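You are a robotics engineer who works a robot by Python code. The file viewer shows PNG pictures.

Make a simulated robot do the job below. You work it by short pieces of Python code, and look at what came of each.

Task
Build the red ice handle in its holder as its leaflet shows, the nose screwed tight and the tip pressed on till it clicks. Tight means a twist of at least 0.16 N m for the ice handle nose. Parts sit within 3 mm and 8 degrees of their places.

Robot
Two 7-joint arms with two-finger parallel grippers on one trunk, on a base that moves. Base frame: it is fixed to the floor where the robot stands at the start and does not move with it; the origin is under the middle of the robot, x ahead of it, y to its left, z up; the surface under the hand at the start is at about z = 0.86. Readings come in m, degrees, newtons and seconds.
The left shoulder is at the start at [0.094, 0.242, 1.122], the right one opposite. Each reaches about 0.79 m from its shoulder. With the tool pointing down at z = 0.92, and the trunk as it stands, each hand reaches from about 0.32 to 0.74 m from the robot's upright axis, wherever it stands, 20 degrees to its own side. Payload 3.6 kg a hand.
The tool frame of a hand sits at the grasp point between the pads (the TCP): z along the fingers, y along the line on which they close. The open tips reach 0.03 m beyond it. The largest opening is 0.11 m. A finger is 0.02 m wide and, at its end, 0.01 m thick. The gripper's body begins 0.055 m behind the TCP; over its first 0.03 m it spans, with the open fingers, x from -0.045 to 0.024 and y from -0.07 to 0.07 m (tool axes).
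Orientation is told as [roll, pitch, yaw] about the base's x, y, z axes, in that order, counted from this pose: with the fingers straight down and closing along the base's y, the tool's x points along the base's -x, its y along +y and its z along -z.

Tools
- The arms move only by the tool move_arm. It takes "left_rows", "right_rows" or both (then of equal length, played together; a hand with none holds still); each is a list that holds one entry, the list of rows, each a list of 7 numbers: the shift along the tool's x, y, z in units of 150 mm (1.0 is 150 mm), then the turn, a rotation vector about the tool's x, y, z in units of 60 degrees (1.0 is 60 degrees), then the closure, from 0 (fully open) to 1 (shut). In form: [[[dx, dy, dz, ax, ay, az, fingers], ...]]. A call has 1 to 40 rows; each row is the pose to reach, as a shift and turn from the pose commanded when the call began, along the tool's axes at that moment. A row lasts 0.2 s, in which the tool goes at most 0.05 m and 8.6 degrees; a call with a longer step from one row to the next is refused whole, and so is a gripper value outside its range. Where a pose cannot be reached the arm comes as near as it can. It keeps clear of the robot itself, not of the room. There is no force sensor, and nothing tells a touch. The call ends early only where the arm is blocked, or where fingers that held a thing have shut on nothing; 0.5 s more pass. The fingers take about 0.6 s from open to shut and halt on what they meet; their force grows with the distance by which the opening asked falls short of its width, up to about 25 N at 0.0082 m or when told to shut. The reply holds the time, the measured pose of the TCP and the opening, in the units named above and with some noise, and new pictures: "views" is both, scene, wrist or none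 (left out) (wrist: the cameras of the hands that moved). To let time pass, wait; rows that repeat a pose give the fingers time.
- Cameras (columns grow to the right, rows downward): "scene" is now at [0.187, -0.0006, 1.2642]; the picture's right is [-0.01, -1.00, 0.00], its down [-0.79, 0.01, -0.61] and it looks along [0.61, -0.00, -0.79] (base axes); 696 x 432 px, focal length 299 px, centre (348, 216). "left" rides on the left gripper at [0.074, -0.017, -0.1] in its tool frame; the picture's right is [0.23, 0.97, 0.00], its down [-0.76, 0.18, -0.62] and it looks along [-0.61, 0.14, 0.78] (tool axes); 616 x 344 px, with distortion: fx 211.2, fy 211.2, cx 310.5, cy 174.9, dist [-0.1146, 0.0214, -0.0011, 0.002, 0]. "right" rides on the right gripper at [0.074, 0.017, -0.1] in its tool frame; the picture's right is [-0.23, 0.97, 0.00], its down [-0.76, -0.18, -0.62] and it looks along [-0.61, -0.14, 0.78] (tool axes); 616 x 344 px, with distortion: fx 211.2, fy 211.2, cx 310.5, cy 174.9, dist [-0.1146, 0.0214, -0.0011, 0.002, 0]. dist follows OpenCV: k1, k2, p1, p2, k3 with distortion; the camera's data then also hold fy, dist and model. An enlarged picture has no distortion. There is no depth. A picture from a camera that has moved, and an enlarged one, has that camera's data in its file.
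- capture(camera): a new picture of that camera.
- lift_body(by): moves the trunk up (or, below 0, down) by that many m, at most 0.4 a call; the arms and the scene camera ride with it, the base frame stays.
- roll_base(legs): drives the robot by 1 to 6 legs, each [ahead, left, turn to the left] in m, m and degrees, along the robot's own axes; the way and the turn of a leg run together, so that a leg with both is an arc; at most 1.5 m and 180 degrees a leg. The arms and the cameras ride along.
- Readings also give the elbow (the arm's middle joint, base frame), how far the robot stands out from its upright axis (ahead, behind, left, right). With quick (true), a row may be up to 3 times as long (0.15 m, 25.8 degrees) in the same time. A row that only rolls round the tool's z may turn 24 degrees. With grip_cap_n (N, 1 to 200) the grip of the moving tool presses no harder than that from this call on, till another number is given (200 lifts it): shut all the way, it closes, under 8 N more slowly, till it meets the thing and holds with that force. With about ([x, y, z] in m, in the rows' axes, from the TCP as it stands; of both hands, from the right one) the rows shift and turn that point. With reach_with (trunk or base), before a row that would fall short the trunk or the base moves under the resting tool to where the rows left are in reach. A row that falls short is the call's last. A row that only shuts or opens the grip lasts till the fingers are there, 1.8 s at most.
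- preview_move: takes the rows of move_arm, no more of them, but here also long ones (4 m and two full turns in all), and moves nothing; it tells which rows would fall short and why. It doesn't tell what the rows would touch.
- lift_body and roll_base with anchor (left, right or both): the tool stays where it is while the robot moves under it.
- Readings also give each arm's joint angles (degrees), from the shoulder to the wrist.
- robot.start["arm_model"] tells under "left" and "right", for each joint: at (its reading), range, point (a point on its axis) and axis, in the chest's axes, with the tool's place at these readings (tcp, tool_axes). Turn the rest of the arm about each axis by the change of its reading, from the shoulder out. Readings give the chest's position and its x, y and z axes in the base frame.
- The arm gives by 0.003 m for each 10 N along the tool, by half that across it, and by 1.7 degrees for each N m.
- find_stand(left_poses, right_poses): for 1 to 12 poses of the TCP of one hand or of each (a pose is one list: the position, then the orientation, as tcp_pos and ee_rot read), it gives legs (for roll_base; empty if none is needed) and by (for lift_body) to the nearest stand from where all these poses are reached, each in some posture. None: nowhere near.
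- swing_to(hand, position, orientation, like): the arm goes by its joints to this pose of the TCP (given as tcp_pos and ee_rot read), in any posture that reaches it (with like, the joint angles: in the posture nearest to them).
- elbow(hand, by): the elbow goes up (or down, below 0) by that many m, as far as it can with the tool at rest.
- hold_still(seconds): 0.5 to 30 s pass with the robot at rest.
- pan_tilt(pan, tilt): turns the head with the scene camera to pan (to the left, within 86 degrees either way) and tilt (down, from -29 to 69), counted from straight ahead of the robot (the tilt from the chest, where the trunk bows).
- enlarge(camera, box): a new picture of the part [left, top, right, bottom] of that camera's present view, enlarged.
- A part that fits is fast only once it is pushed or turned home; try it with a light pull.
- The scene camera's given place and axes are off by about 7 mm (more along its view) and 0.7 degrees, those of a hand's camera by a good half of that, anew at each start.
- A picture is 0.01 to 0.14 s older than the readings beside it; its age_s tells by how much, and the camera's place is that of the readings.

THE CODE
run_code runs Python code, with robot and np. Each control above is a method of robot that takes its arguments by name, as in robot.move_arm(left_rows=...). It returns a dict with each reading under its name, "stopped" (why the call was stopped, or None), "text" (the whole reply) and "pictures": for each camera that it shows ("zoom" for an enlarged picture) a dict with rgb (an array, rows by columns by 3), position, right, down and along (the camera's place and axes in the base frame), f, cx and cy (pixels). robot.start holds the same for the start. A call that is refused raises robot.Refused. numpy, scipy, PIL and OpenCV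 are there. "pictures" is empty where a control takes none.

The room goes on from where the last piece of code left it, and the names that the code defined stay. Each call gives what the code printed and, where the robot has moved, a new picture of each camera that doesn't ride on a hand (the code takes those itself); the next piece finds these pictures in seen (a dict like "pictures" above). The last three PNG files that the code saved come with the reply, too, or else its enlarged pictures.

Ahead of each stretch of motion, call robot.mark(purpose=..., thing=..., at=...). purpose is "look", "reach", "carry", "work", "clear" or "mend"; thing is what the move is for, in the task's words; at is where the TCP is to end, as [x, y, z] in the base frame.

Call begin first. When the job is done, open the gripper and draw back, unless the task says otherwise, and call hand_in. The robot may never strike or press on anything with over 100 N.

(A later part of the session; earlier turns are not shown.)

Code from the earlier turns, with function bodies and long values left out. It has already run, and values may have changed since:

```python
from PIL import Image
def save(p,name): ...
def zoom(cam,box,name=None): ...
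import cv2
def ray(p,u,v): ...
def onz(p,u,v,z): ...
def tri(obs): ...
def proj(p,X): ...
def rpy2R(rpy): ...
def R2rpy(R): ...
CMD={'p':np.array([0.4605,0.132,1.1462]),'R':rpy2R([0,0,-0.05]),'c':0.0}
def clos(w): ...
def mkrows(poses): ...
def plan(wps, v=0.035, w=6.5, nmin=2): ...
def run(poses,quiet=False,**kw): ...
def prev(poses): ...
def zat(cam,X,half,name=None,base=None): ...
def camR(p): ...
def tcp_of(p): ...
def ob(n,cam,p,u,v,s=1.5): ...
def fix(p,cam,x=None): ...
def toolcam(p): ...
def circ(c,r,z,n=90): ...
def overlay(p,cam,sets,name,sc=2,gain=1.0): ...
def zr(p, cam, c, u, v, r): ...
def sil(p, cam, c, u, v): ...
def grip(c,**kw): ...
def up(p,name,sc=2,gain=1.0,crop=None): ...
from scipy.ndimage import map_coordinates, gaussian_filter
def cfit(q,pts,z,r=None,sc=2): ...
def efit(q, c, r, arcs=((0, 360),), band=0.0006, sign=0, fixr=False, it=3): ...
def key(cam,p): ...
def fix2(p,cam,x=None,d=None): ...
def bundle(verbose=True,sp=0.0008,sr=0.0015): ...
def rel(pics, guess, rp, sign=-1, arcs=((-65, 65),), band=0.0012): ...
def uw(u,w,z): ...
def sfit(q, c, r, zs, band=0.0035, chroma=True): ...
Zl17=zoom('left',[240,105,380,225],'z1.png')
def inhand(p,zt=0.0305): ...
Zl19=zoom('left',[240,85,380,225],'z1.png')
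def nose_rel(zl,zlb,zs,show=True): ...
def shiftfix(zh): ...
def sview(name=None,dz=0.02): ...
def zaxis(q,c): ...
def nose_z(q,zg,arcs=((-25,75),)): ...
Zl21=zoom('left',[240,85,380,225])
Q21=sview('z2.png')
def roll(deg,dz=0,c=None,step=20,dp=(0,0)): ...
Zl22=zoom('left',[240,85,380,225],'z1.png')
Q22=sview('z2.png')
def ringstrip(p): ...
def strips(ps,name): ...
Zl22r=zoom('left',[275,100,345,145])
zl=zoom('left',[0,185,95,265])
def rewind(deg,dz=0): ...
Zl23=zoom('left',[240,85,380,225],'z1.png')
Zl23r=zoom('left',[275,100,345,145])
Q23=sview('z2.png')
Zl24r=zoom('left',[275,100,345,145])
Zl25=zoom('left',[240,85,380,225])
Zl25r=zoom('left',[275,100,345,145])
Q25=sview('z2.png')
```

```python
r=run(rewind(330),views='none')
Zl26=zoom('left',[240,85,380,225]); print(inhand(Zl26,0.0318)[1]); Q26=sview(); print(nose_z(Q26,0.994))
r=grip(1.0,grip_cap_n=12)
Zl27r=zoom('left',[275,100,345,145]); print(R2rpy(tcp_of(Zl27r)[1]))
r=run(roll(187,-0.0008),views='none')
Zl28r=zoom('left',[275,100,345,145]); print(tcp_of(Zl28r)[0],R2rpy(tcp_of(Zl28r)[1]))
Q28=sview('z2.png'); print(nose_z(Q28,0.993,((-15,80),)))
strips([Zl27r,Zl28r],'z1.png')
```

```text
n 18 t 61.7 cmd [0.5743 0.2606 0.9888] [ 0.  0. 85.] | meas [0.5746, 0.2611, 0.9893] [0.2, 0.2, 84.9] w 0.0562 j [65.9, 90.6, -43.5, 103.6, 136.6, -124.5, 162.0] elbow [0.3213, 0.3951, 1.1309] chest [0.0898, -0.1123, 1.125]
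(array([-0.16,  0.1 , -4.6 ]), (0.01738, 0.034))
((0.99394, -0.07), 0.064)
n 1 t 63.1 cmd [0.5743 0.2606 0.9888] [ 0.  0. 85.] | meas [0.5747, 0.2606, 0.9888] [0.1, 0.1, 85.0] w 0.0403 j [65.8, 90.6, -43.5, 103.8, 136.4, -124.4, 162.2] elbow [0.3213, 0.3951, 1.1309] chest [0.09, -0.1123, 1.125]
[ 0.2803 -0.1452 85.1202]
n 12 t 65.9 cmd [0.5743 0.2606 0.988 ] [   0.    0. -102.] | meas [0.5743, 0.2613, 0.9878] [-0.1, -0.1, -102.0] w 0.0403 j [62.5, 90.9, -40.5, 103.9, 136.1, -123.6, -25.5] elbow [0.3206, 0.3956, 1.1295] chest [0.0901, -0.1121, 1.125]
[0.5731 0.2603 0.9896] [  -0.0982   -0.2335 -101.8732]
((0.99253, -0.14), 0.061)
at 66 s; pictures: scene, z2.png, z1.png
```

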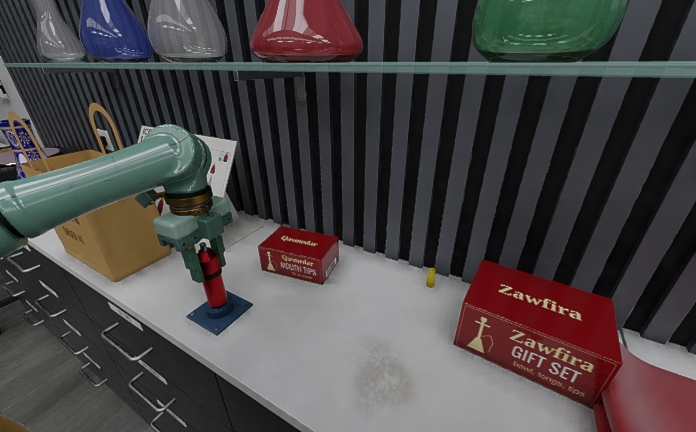

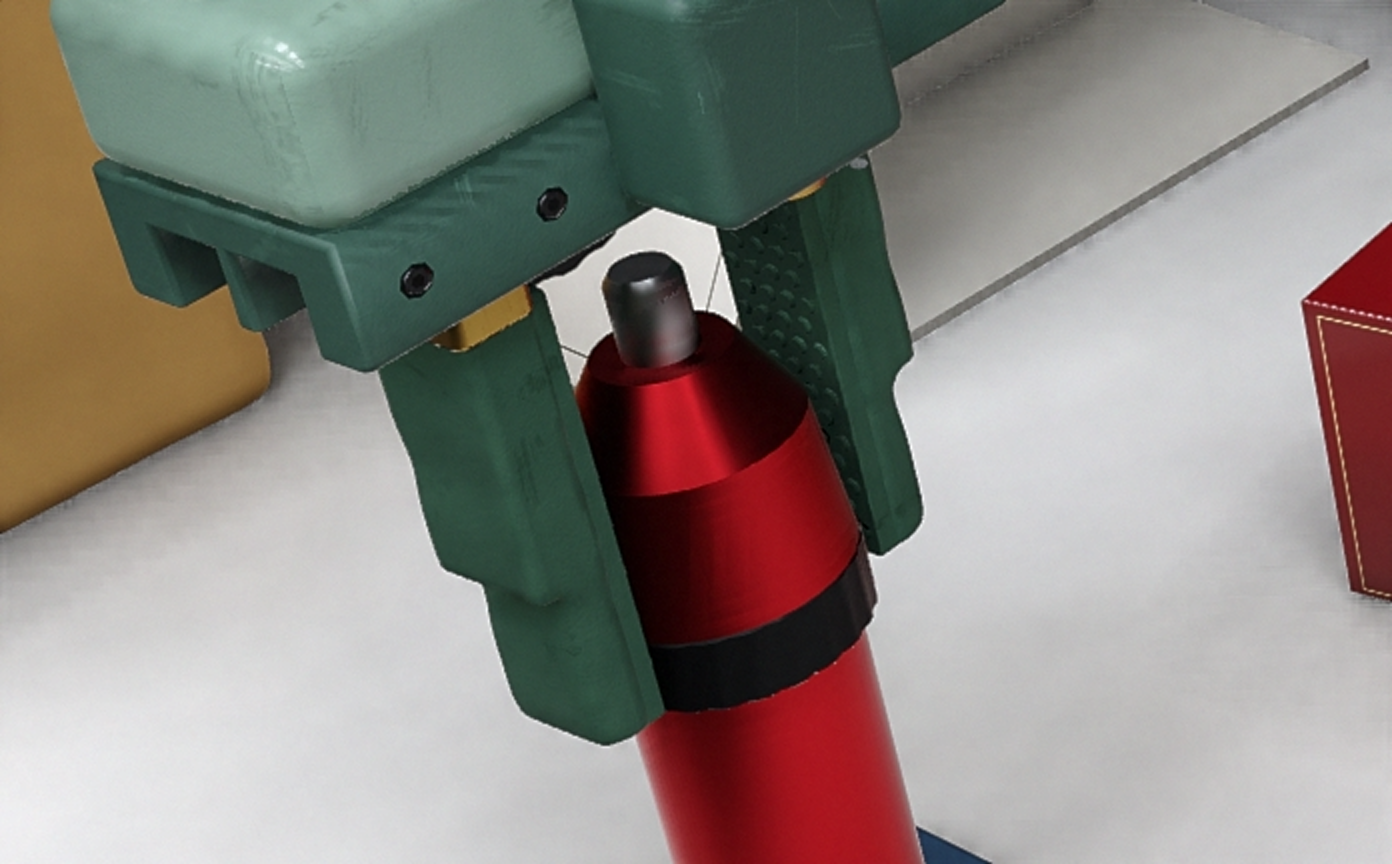

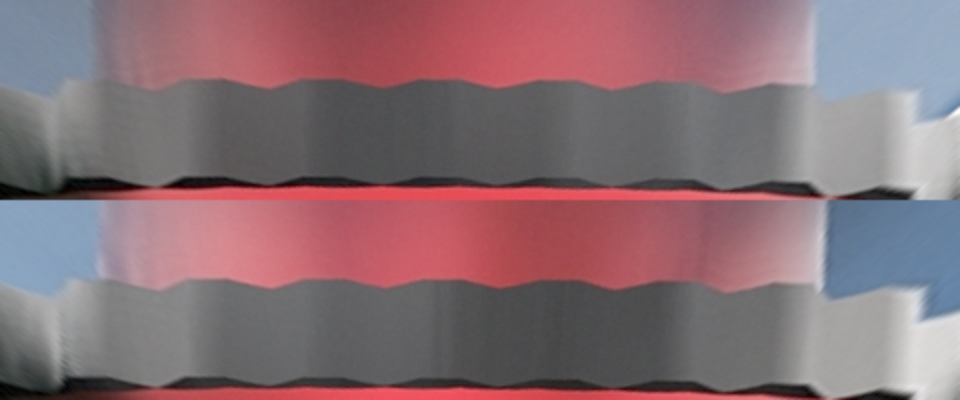

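```python
r=run(roll(67,-0.0003,step=13),views='none')
Zl29r=zoom('left',[275,100,345,145]); print(tcp_of(Zl29r)[0],R2rpy(tcp_of(Zl29r)[1]))
Q29=sview('z2.png'); print(nose_z(Q29,0.9925,((-50,50),)))
strips([Zl27r,Zl28r,Zl29r],'z1.png')
```

```text
n 8 t 68.1 cmd [0.5743 0.2606 0.9877] [   0.    0. -169.] | meas [0.5757, 0.2628, 0.9871] [0.2, -0.3, -169.1] w 0.0403 j [61.7, 90.9, -39.7, 103.5, 136.3, -123.7, -92.8] elbow [0.3243, 0.3945, 1.128] chest [0.0901, -0.1122, 1.125]
[0.5727 0.2614 0.9879] [   0.1962   -0.4691 -169.2041]
((0.99324, 0.68), 0.075)
at 68 s; pictures: scene, z2.png, z1.png
```

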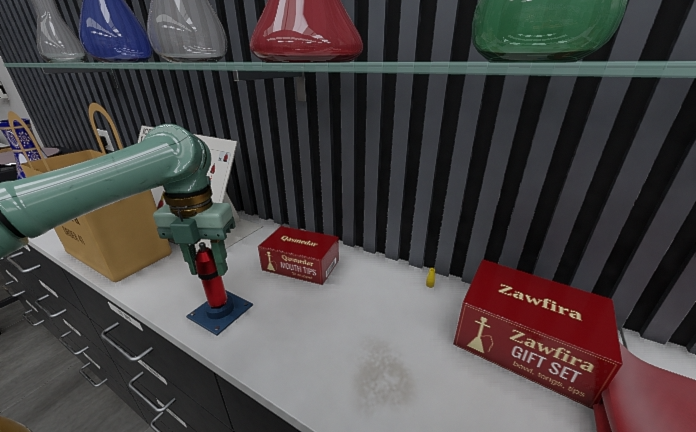

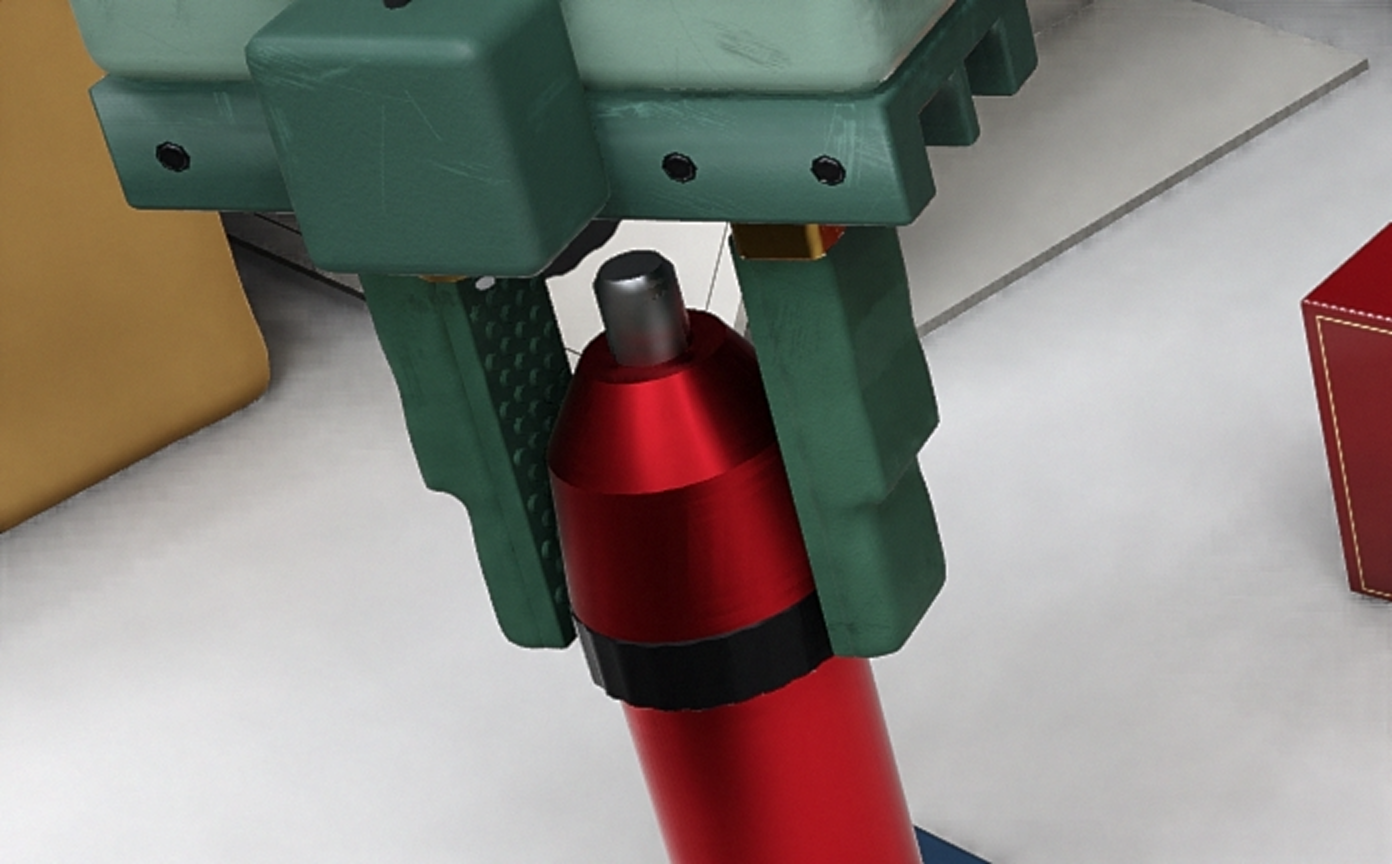

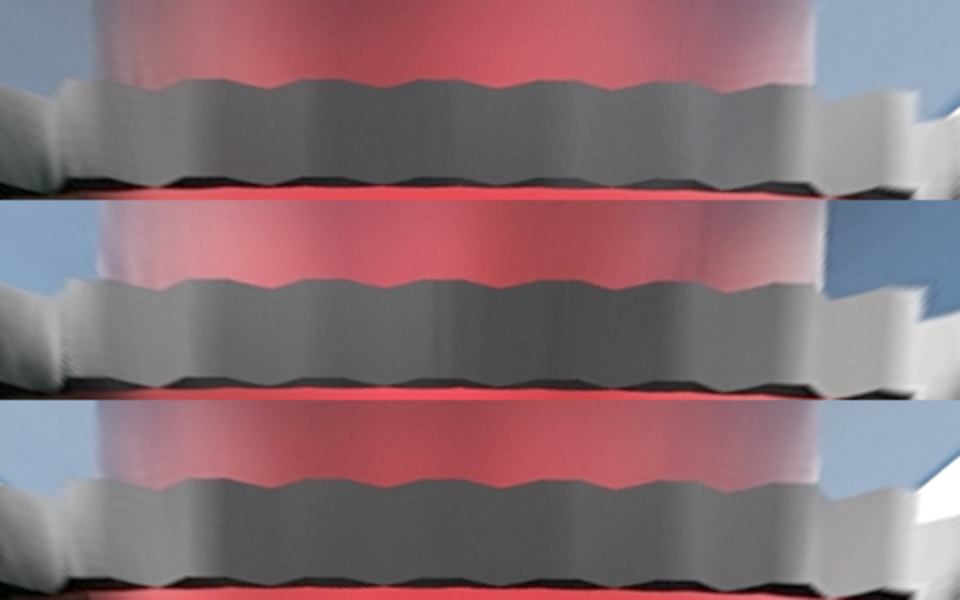

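```python
r=run(roll(68,-0.0003,step=13),views='none')
Zl30r=zoom('left',[275,100,345,145]); print(tcp_of(Zl30r)[0],R2rpy(tcp_of(Zl30r)[1]))
Q30=sview('z2.png'); print(nose_z(Q30,0.9925,((25,80),)))
strips([Zl27r,Zl28r,Zl29r,Zl30r,Zl17],'z1.png')
Zs30h=zoom('scene',[160,266,276,344],'z3.png')
```

```text
n 8 t 70.1 cmd [0.5743 0.2606 0.9874] [  0.   0. 123.] | meas [0.574, 0.26, 0.9866] [0.0, 0.0, 123.3] w 0.0403 j [60.7, 91.0, -39.0, 104.0, 135.8, -123.1, -160.5] elbow [0.3212, 0.3925, 1.1309] chest [0.09, -0.1123, 1.125]
[0.573  0.2622 0.9875] [ -0.0241  -0.0971 123.2584]
((0.99218, 0.37), 0.04)
at 70 s; pictures: scene, z2.png, z1.png, z3.png
```

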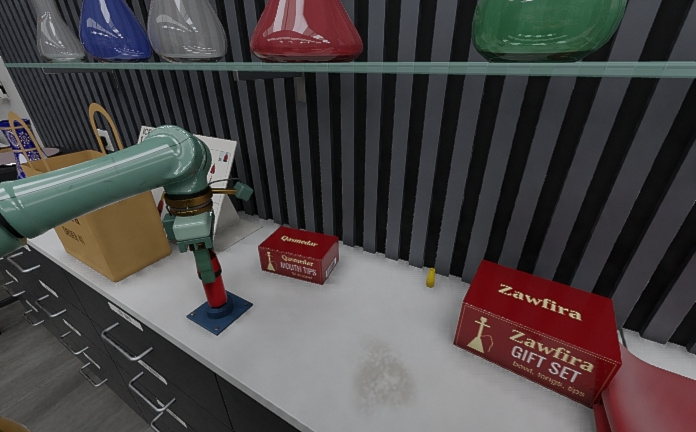

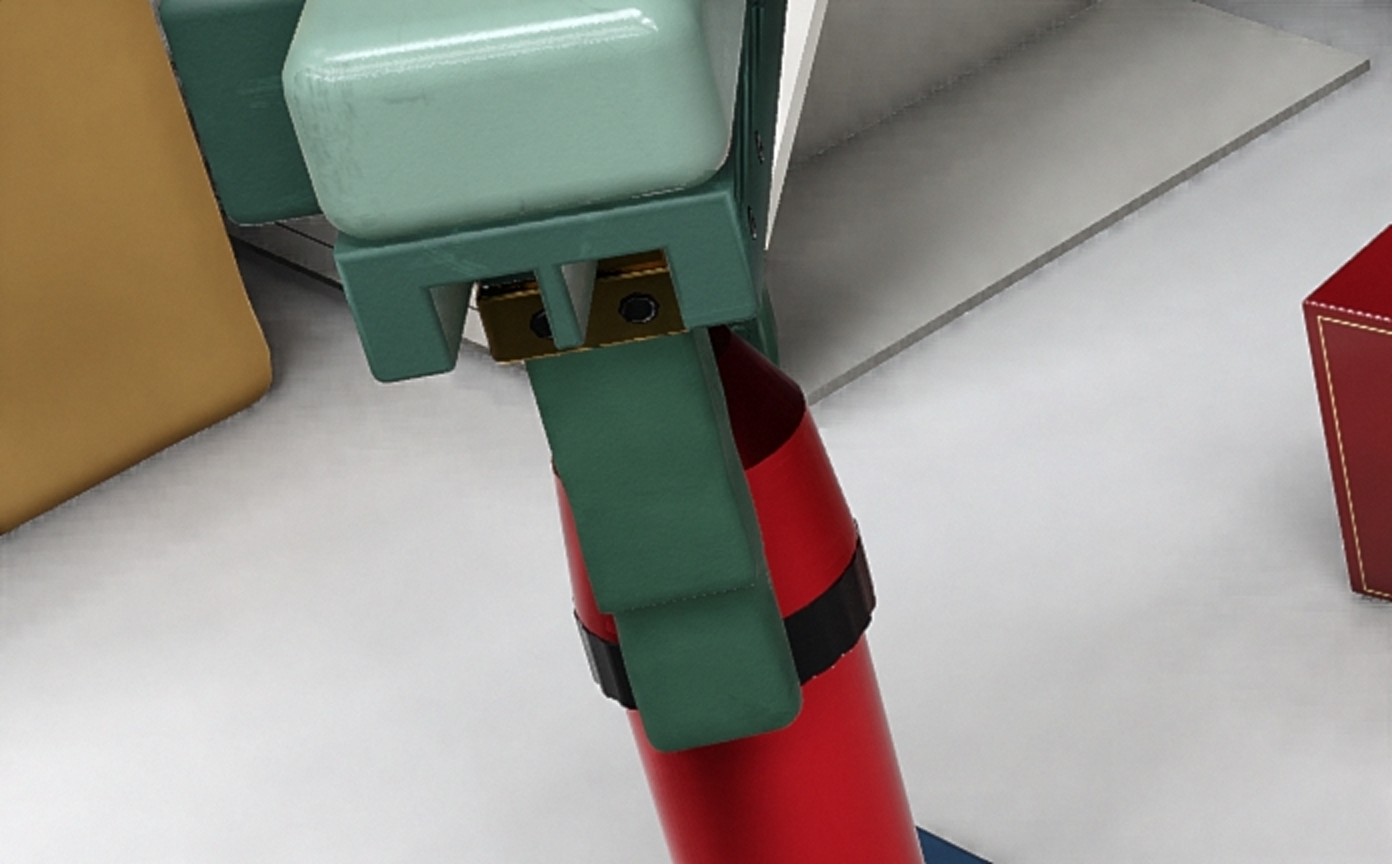

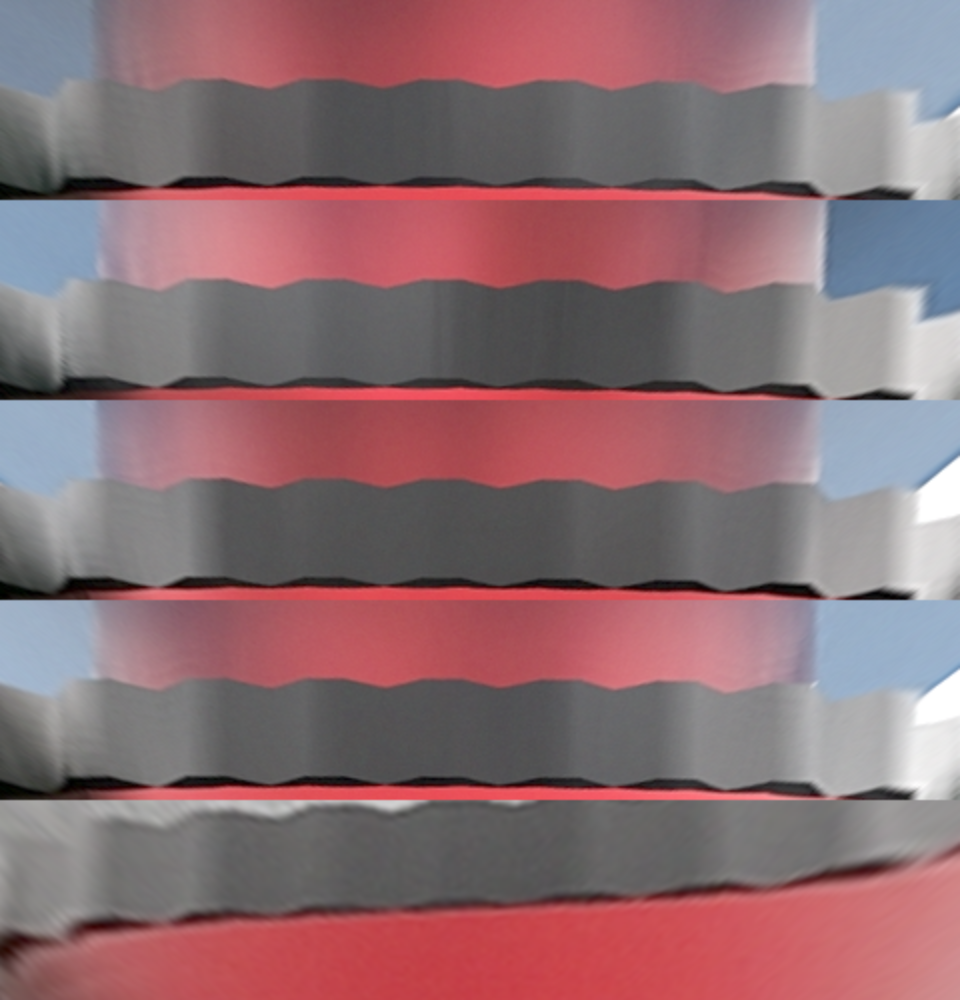

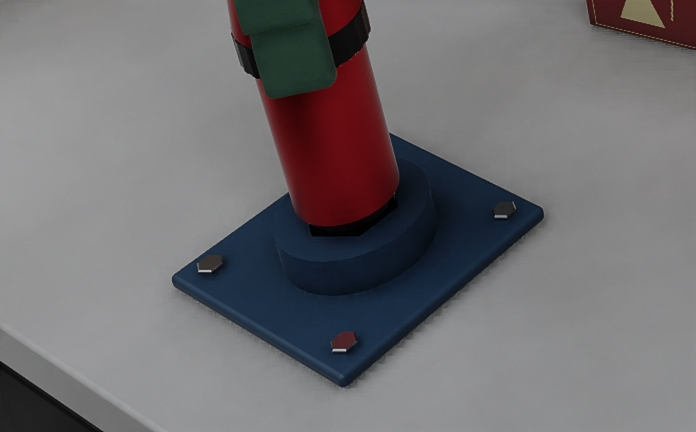

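```python
r=run(roll(8,0,step=8),views='none')
Zl31r=zoom('left',[275,100,345,145]); print(tcp_of(Zl31r)[0],R2rpy(tcp_of(Zl31r)[1]))
Q31=sview('z2.png'); print(nose_z(Q31,0.9925,((20,80),)))
strips([Zl29r,Zl30r,Zl31r],'z1.png')
```

```text
n 3 t 71.1 cmd [0.5743 0.2606 0.9874] [  0.   0. 115.] | meas [0.574, 0.2598, 0.9866] [0.1, 0.2, 115.2] w 0.0403 j [60.6, 91.1, -38.9, 104.0, 135.8, -122.9, -168.8] elbow [0.3194, 0.3896, 1.1281] chest [0.0902, -0.1121, 1.125]
[0.5728 0.262  0.9876] [  0.1797   0.1036 115.1399]
((0.99192, 0.19), 0.014)
at 71 s; pictures: scene, z2.png, z1.png
```

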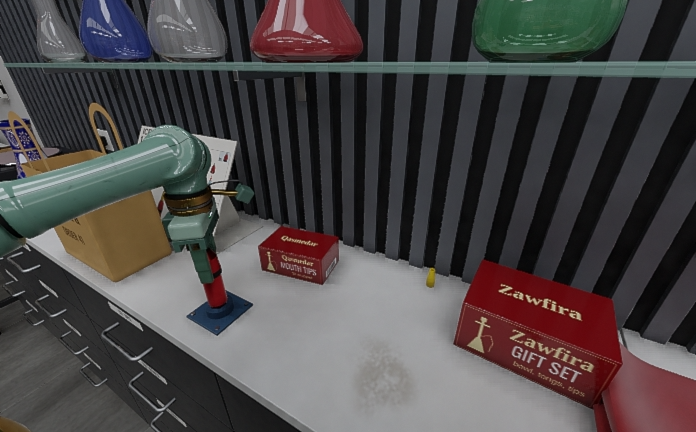

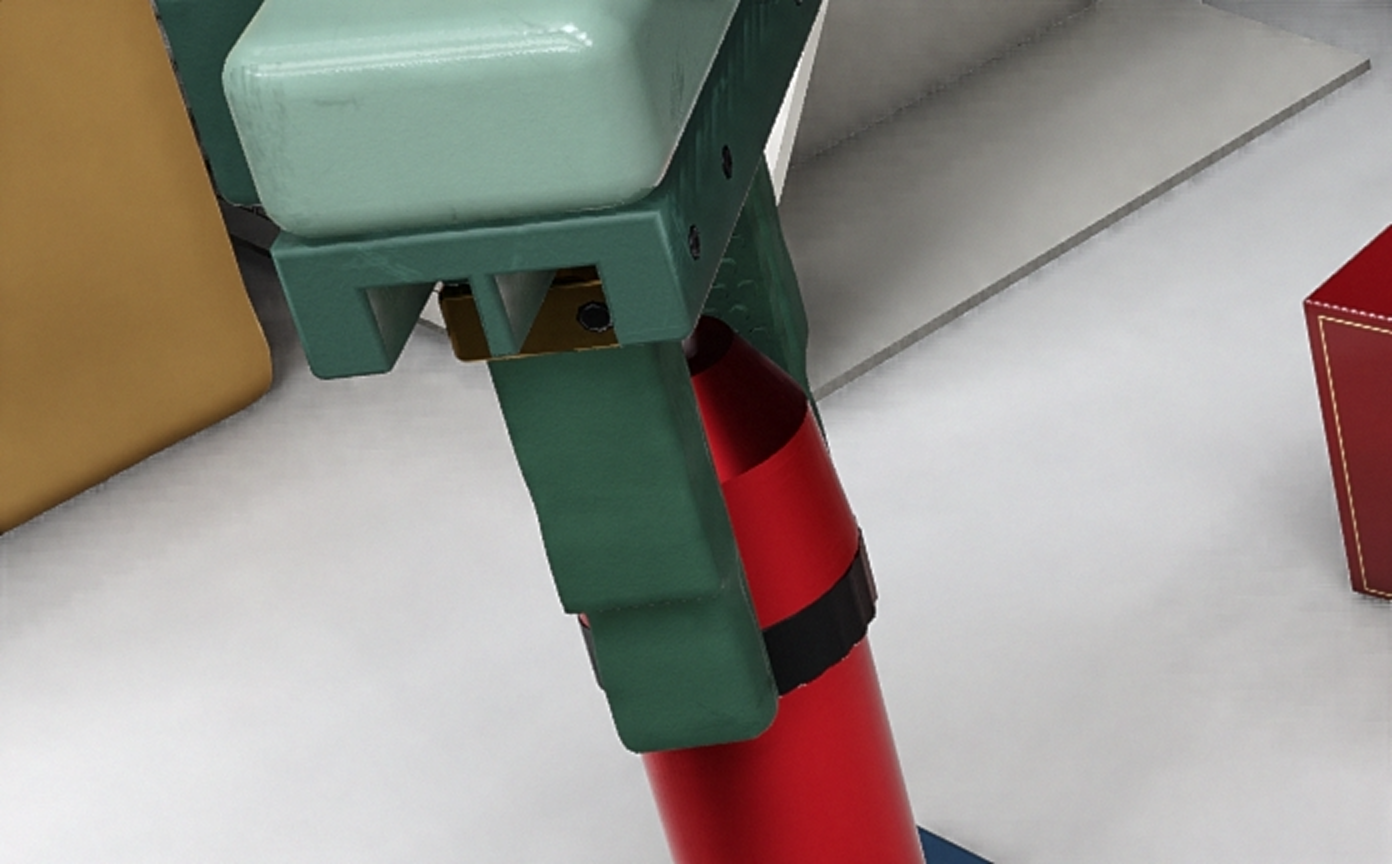

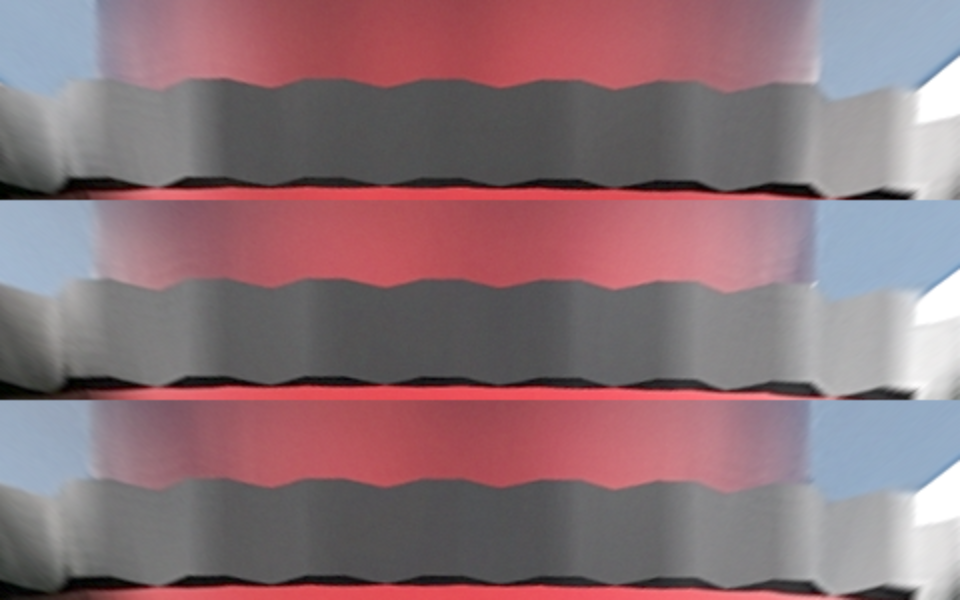

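```python
def phase(p):
    s=ringstrip(p); red=s[...,0]-(s[...,1]+s[...,2])/2
    xs=np.arange(110,330); e=[]
    for x in xs:
        col=gaussian_filter(red[15:62,x],1.0); g=-np.gradient(col); i=g.argmax(); w=np.clip(g[max(i-3,0):i+4],0,None); e.append((w*np.arange(max(i-3,0),max(i-3,0)+len(w))).sum()/w.sum())
    e=np.array(e); a=-70+120*xs/479; e=e-np.polyval(np.polyfit(a,e,2),a)
    return round(float(np.angle((e*np.exp(2j*np.pi*(a+15)/14.3)).sum())/2/np.pi*15),2)
print([phase(p) for p in(Zl24r,Zl25r,Zl27r,Zl28r,Zl29r,Zl30r,Zl31r)])
r=run(rewind(330),views='none')
Zl32=zoom('left',[240,85,380,225]); print(inhand(Zl32,0.0318)[1]); Q32=sview('z3.png'); print(nose_z(Q32,0.992))
r=grip(1.0,grip_cap_n=12)
RS=[zoom('left',[275,100,345,145])]; print(R2rpy(tcp_of(RS[0])[1]),phase(RS[0]))
r=run(roll(37,-0.0001,step=11),views='none')
RS.append(zoom('left',[275,100,345,145])); print(R2rpy(tcp_of(RS[-1])[1]),phase(RS[-1]))
Q33=sview('z2.png'); print(nose_z(Q33,0.992,((-50,50),)))
strips(RS,'z1.png')
```

```text
[-7.45, -7.12, -7.49, -7.14, -7.08, -7.12, -7.12]
n 18 t 75.3 cmd [0.5743 0.2606 0.9874] [ 0.  0. 85.] | meas [0.5737, 0.2622, 0.9878] [0.2, 0.1, 85.4] w 0.0562 j [46.2, 91.6, -25.0, 103.8, 135.9, -122.2, 160.8] elbow [0.3198, 0.3924, 1.1325] chest [0.0899, -0.1123, 1.125]
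(array([ 0.62, -0.21, -4.6 ]), (0.0174, 0.033))
((0.99213, -0.08), 0.06)
n 1 t 76.7 cmd [0.5743 0.2606 0.9874] [ 0.  0. 85.] | meas [0.5742, 0.2623, 0.9876] [0.3, 0.0, 85.4] w 0.0398 j [46.3, 91.3, -24.9, 103.7, 136.0, -122.7, 161.1] elbow [0.3202, 0.3954, 1.1313] chest [0.0902, -0.1121, 1.125]
[ 0.29   -0.0638 85.3942] -6.0
n 6 t 78.2 cmd [0.5743 0.2606 0.9873] [ 0.  0. 48.] | meas [0.5738, 0.2618, 0.9874] [-0.1, -0.1, 48.4] w 0.0398 j [46.5, 91.8, -25.4, 104.2, 135.3, -121.6, 123.6] elbow [0.3211, 0.3963, 1.1337] chest [0.0901, -0.112, 1.125]
[-0.1333 -0.3115 48.2122] -5.87
((0.99142, 0.35), 0.067)
at 78 s; pictures: scene, z3.png, z2.png, z1.png
```

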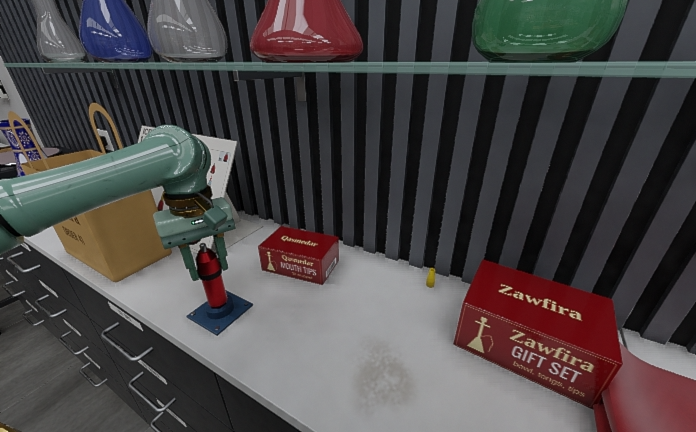

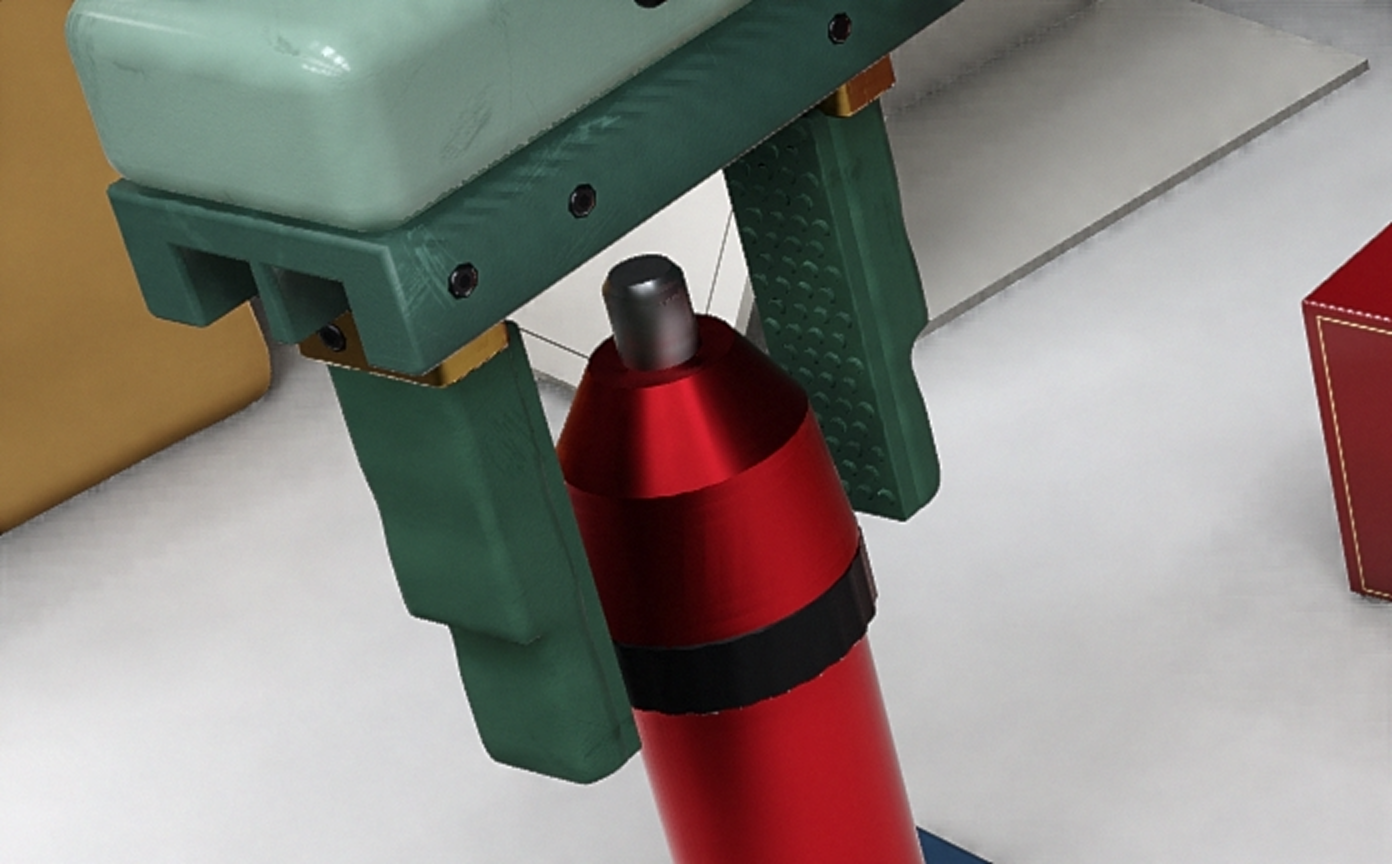

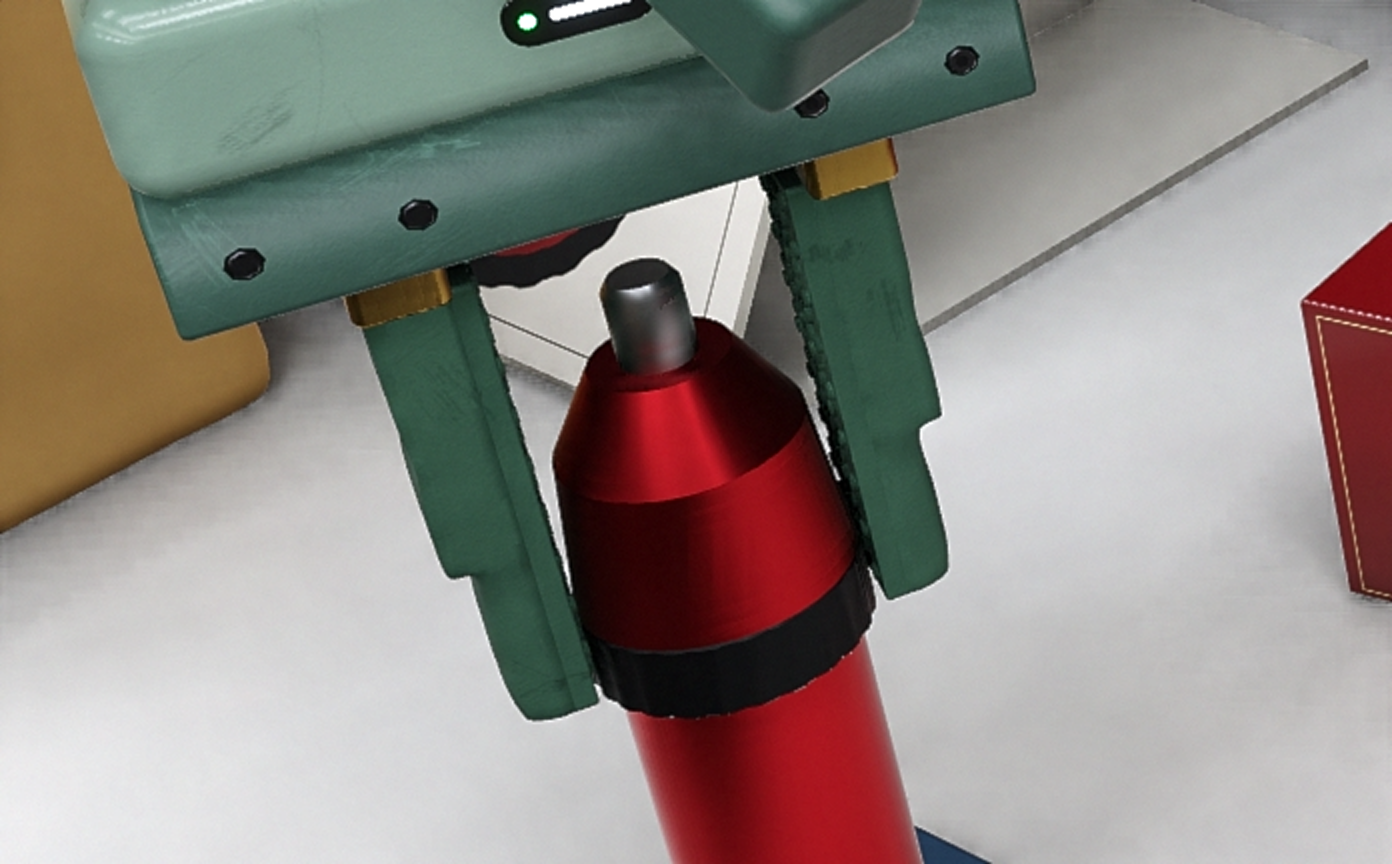

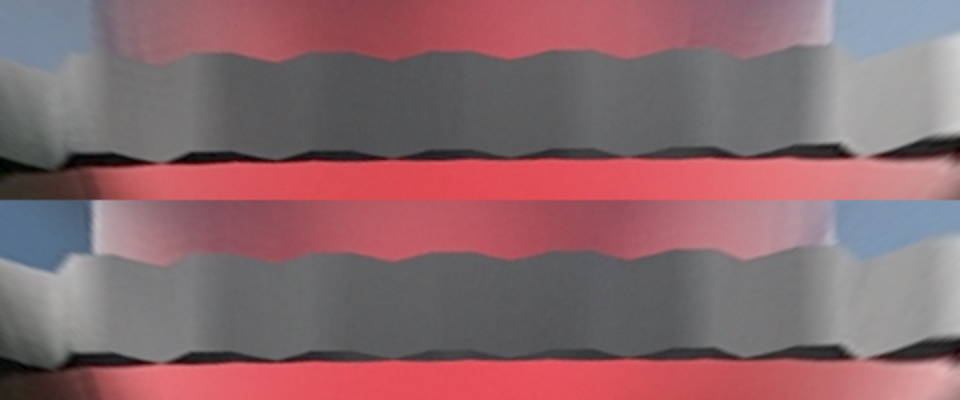

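```python
def tighten(deg):
    r=run(roll(deg,-0.0001,step=11),views='none')
    RS.append(zoom('left',[275,100,345,145])); ph=phase(RS[-1]); print(R2rpy(tcp_of(RS[-1])[1]),ph)
    return abs((ph-phase(RS[-2])+7.5)%15-7.5)
for d in (38,37):
    s=tighten(d)
    Q34=sview('z2.png'); print(nose_z(Q34,0.992,((-50,20),)))
    if s>0.6: break
strips(RS,'z1.png')
```

```text
n 6 t 79.7 cmd [0.5743 0.2606 0.9872] [ 0.  0. 10.] | meas [0.574, 0.2626, 0.9874] [-0.6, 0.0, 10.1] w 0.0398 j [46.8, 92.2, -26.1, 103.9, 135.5, -120.6, 84.3] elbow [0.3192, 0.3944, 1.1366] chest [0.0901, -0.1125, 1.125]
[-0.4577 -0.1703 10.092 ] -5.87
((0.99194, 1.27), 0.067)
n 6 t 81.5 cmd [0.5743 0.2606 0.9871] [  0.   0. -27.] | meas [0.5736, 0.2618, 0.988] [-0.1, 0.3, -26.4] w 0.0396 j [47.4, 90.9, -25.6, 103.7, 136.2, -123.7, 50.0] elbow [0.3213, 0.3959, 1.1303] chest [0.0898, -0.112, 1.125]
[  0.0962   0.1836 -26.5005] -4.27
((0.99133, -1.17), 0.174)
at 82 s; pictures: scene, z2.png, z1.png
```

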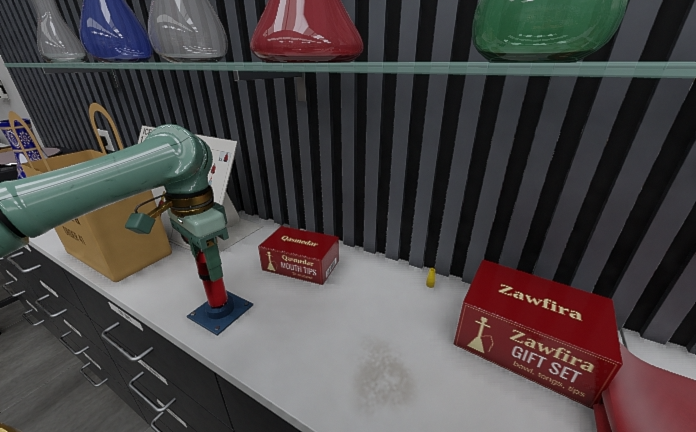

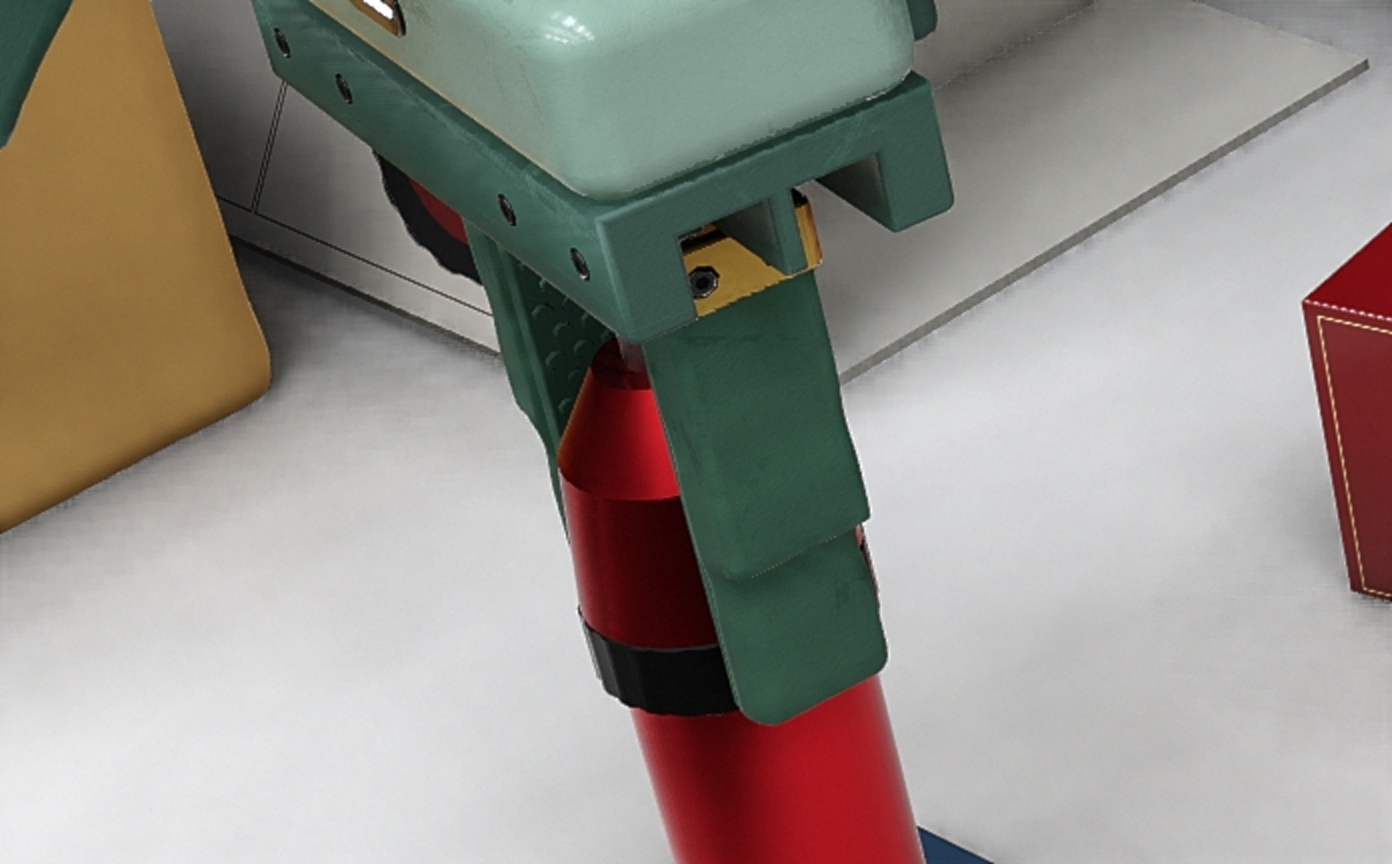

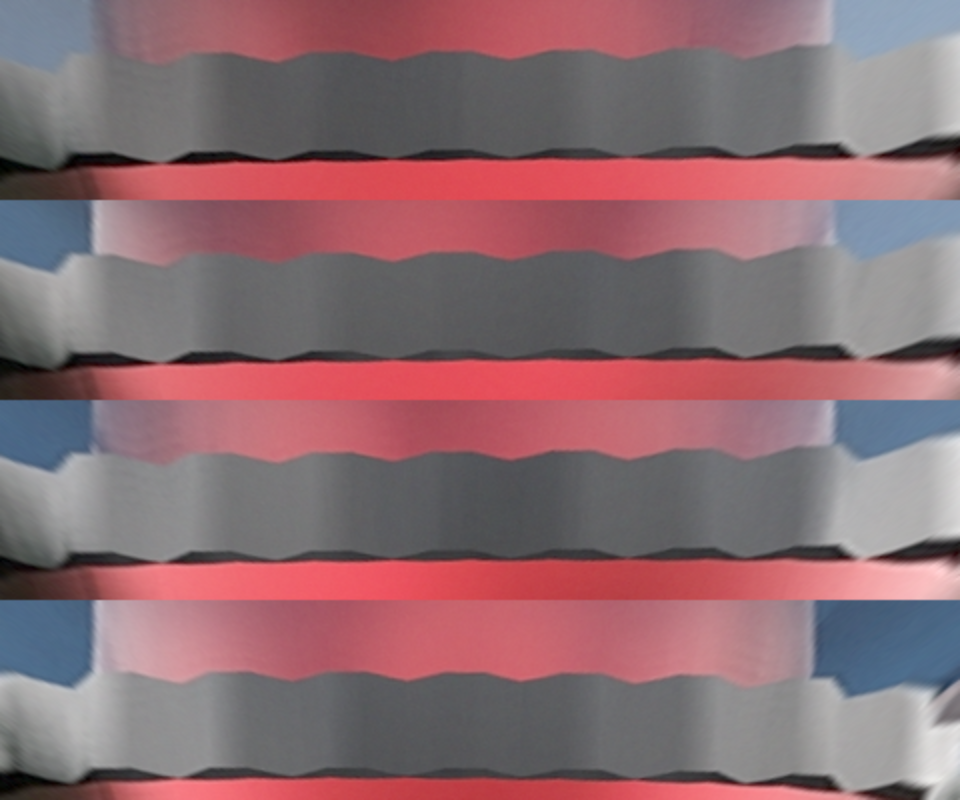

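```python
r=run(roll(8,0,step=8),views='none',grip_cap_n=16)
RS.append(zoom('left',[275,100,345,145])); print(R2rpy(tcp_of(RS[-1])[1]),phase(RS[-1]))
Q35=sview('z2.png'); strips(RS[-3:],'z1.png')
```

```text
n 3 t 82.4 cmd [0.5743 0.2606 0.9871] [  0.   0. -35.] | meas [0.5738, 0.2619, 0.988] [0.0, -0.3, -34.4] w 0.0401 j [47.2, 91.8, -26.1, 104.0, 135.6, -121.8, 40.9] elbow [0.3187, 0.3944, 1.1366] chest [0.09, -0.1123, 1.125]
[ -0.0181  -0.3474 -34.4448] -5.79
at 82 s; pictures: scene, z2.png, z1.png
```

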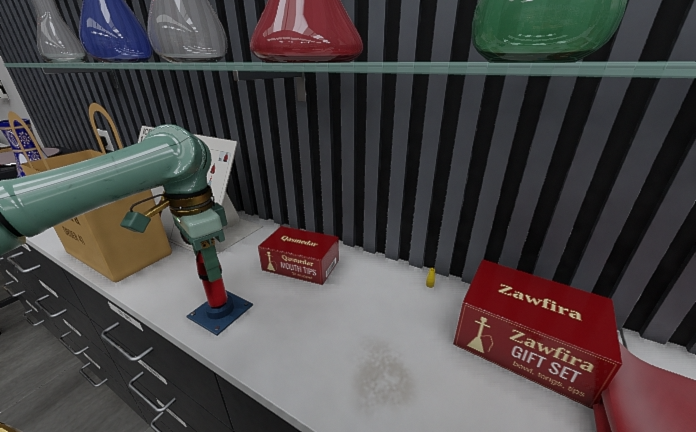

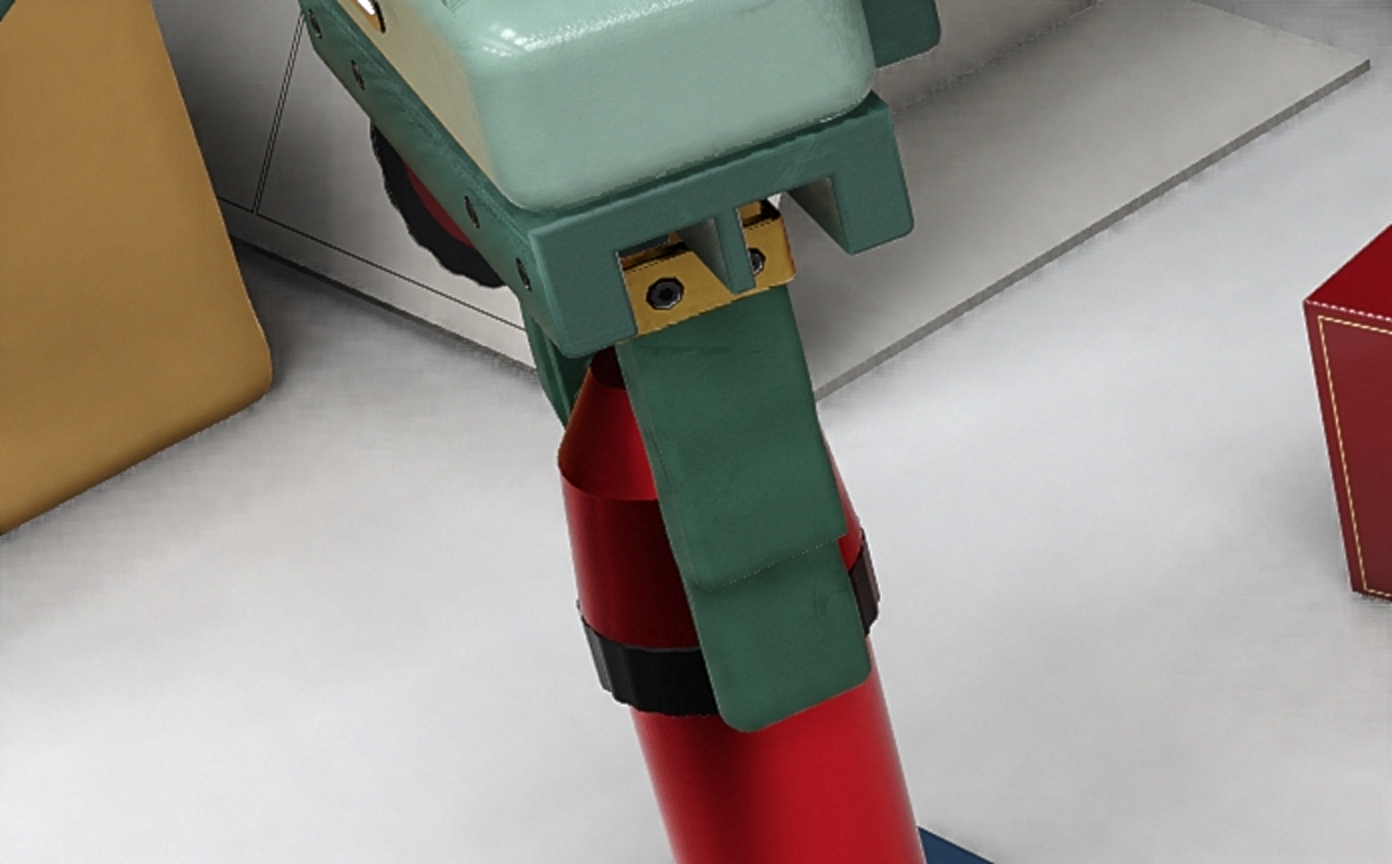

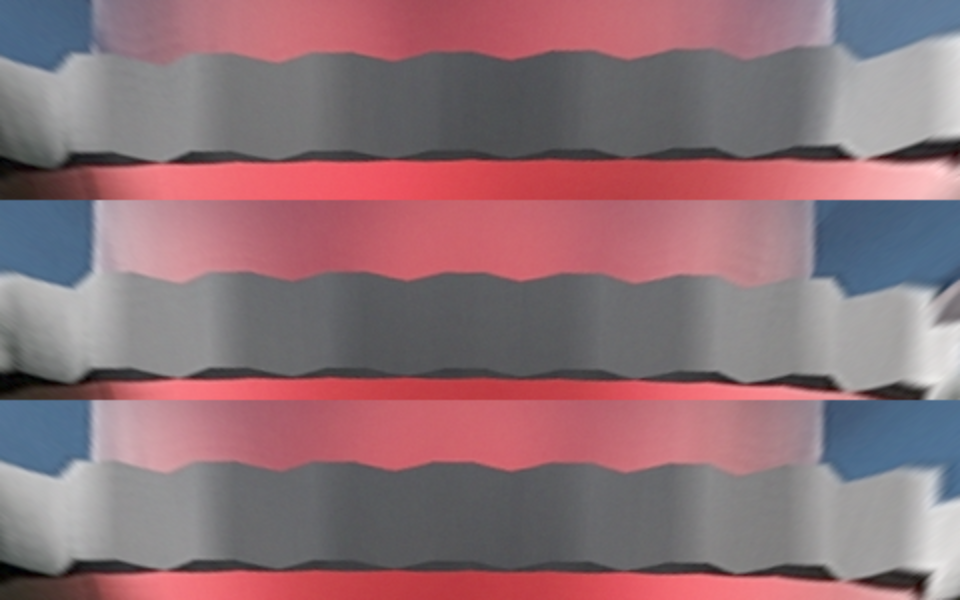

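```python
r=run(roll(10,0,step=8),views='none')
RS.append(zoom('left',[275,100,345,145])); print(R2rpy(tcp_of(RS[-1])[1]),phase(RS[-1]))
Q36=sview('z2.png'); strips(RS[-4:],'z1.png')
```

```text
n 4 t 83.5 cmd [0.5743 0.2606 0.9871] [  0.   0. -45.] | meas [0.5736, 0.2621, 0.9883] [-0.1, 0.2, -44.5] w 0.0402 j [47.4, 91.4, -26.0, 103.9, 135.9, -122.8, 31.4] elbow [0.3212, 0.3931, 1.1313] chest [0.0899, -0.1122, 1.125]
[  0.0591  -0.0595 -44.5013] -0.69
at 84 s; pictures: scene, z2.png, z1.png
```

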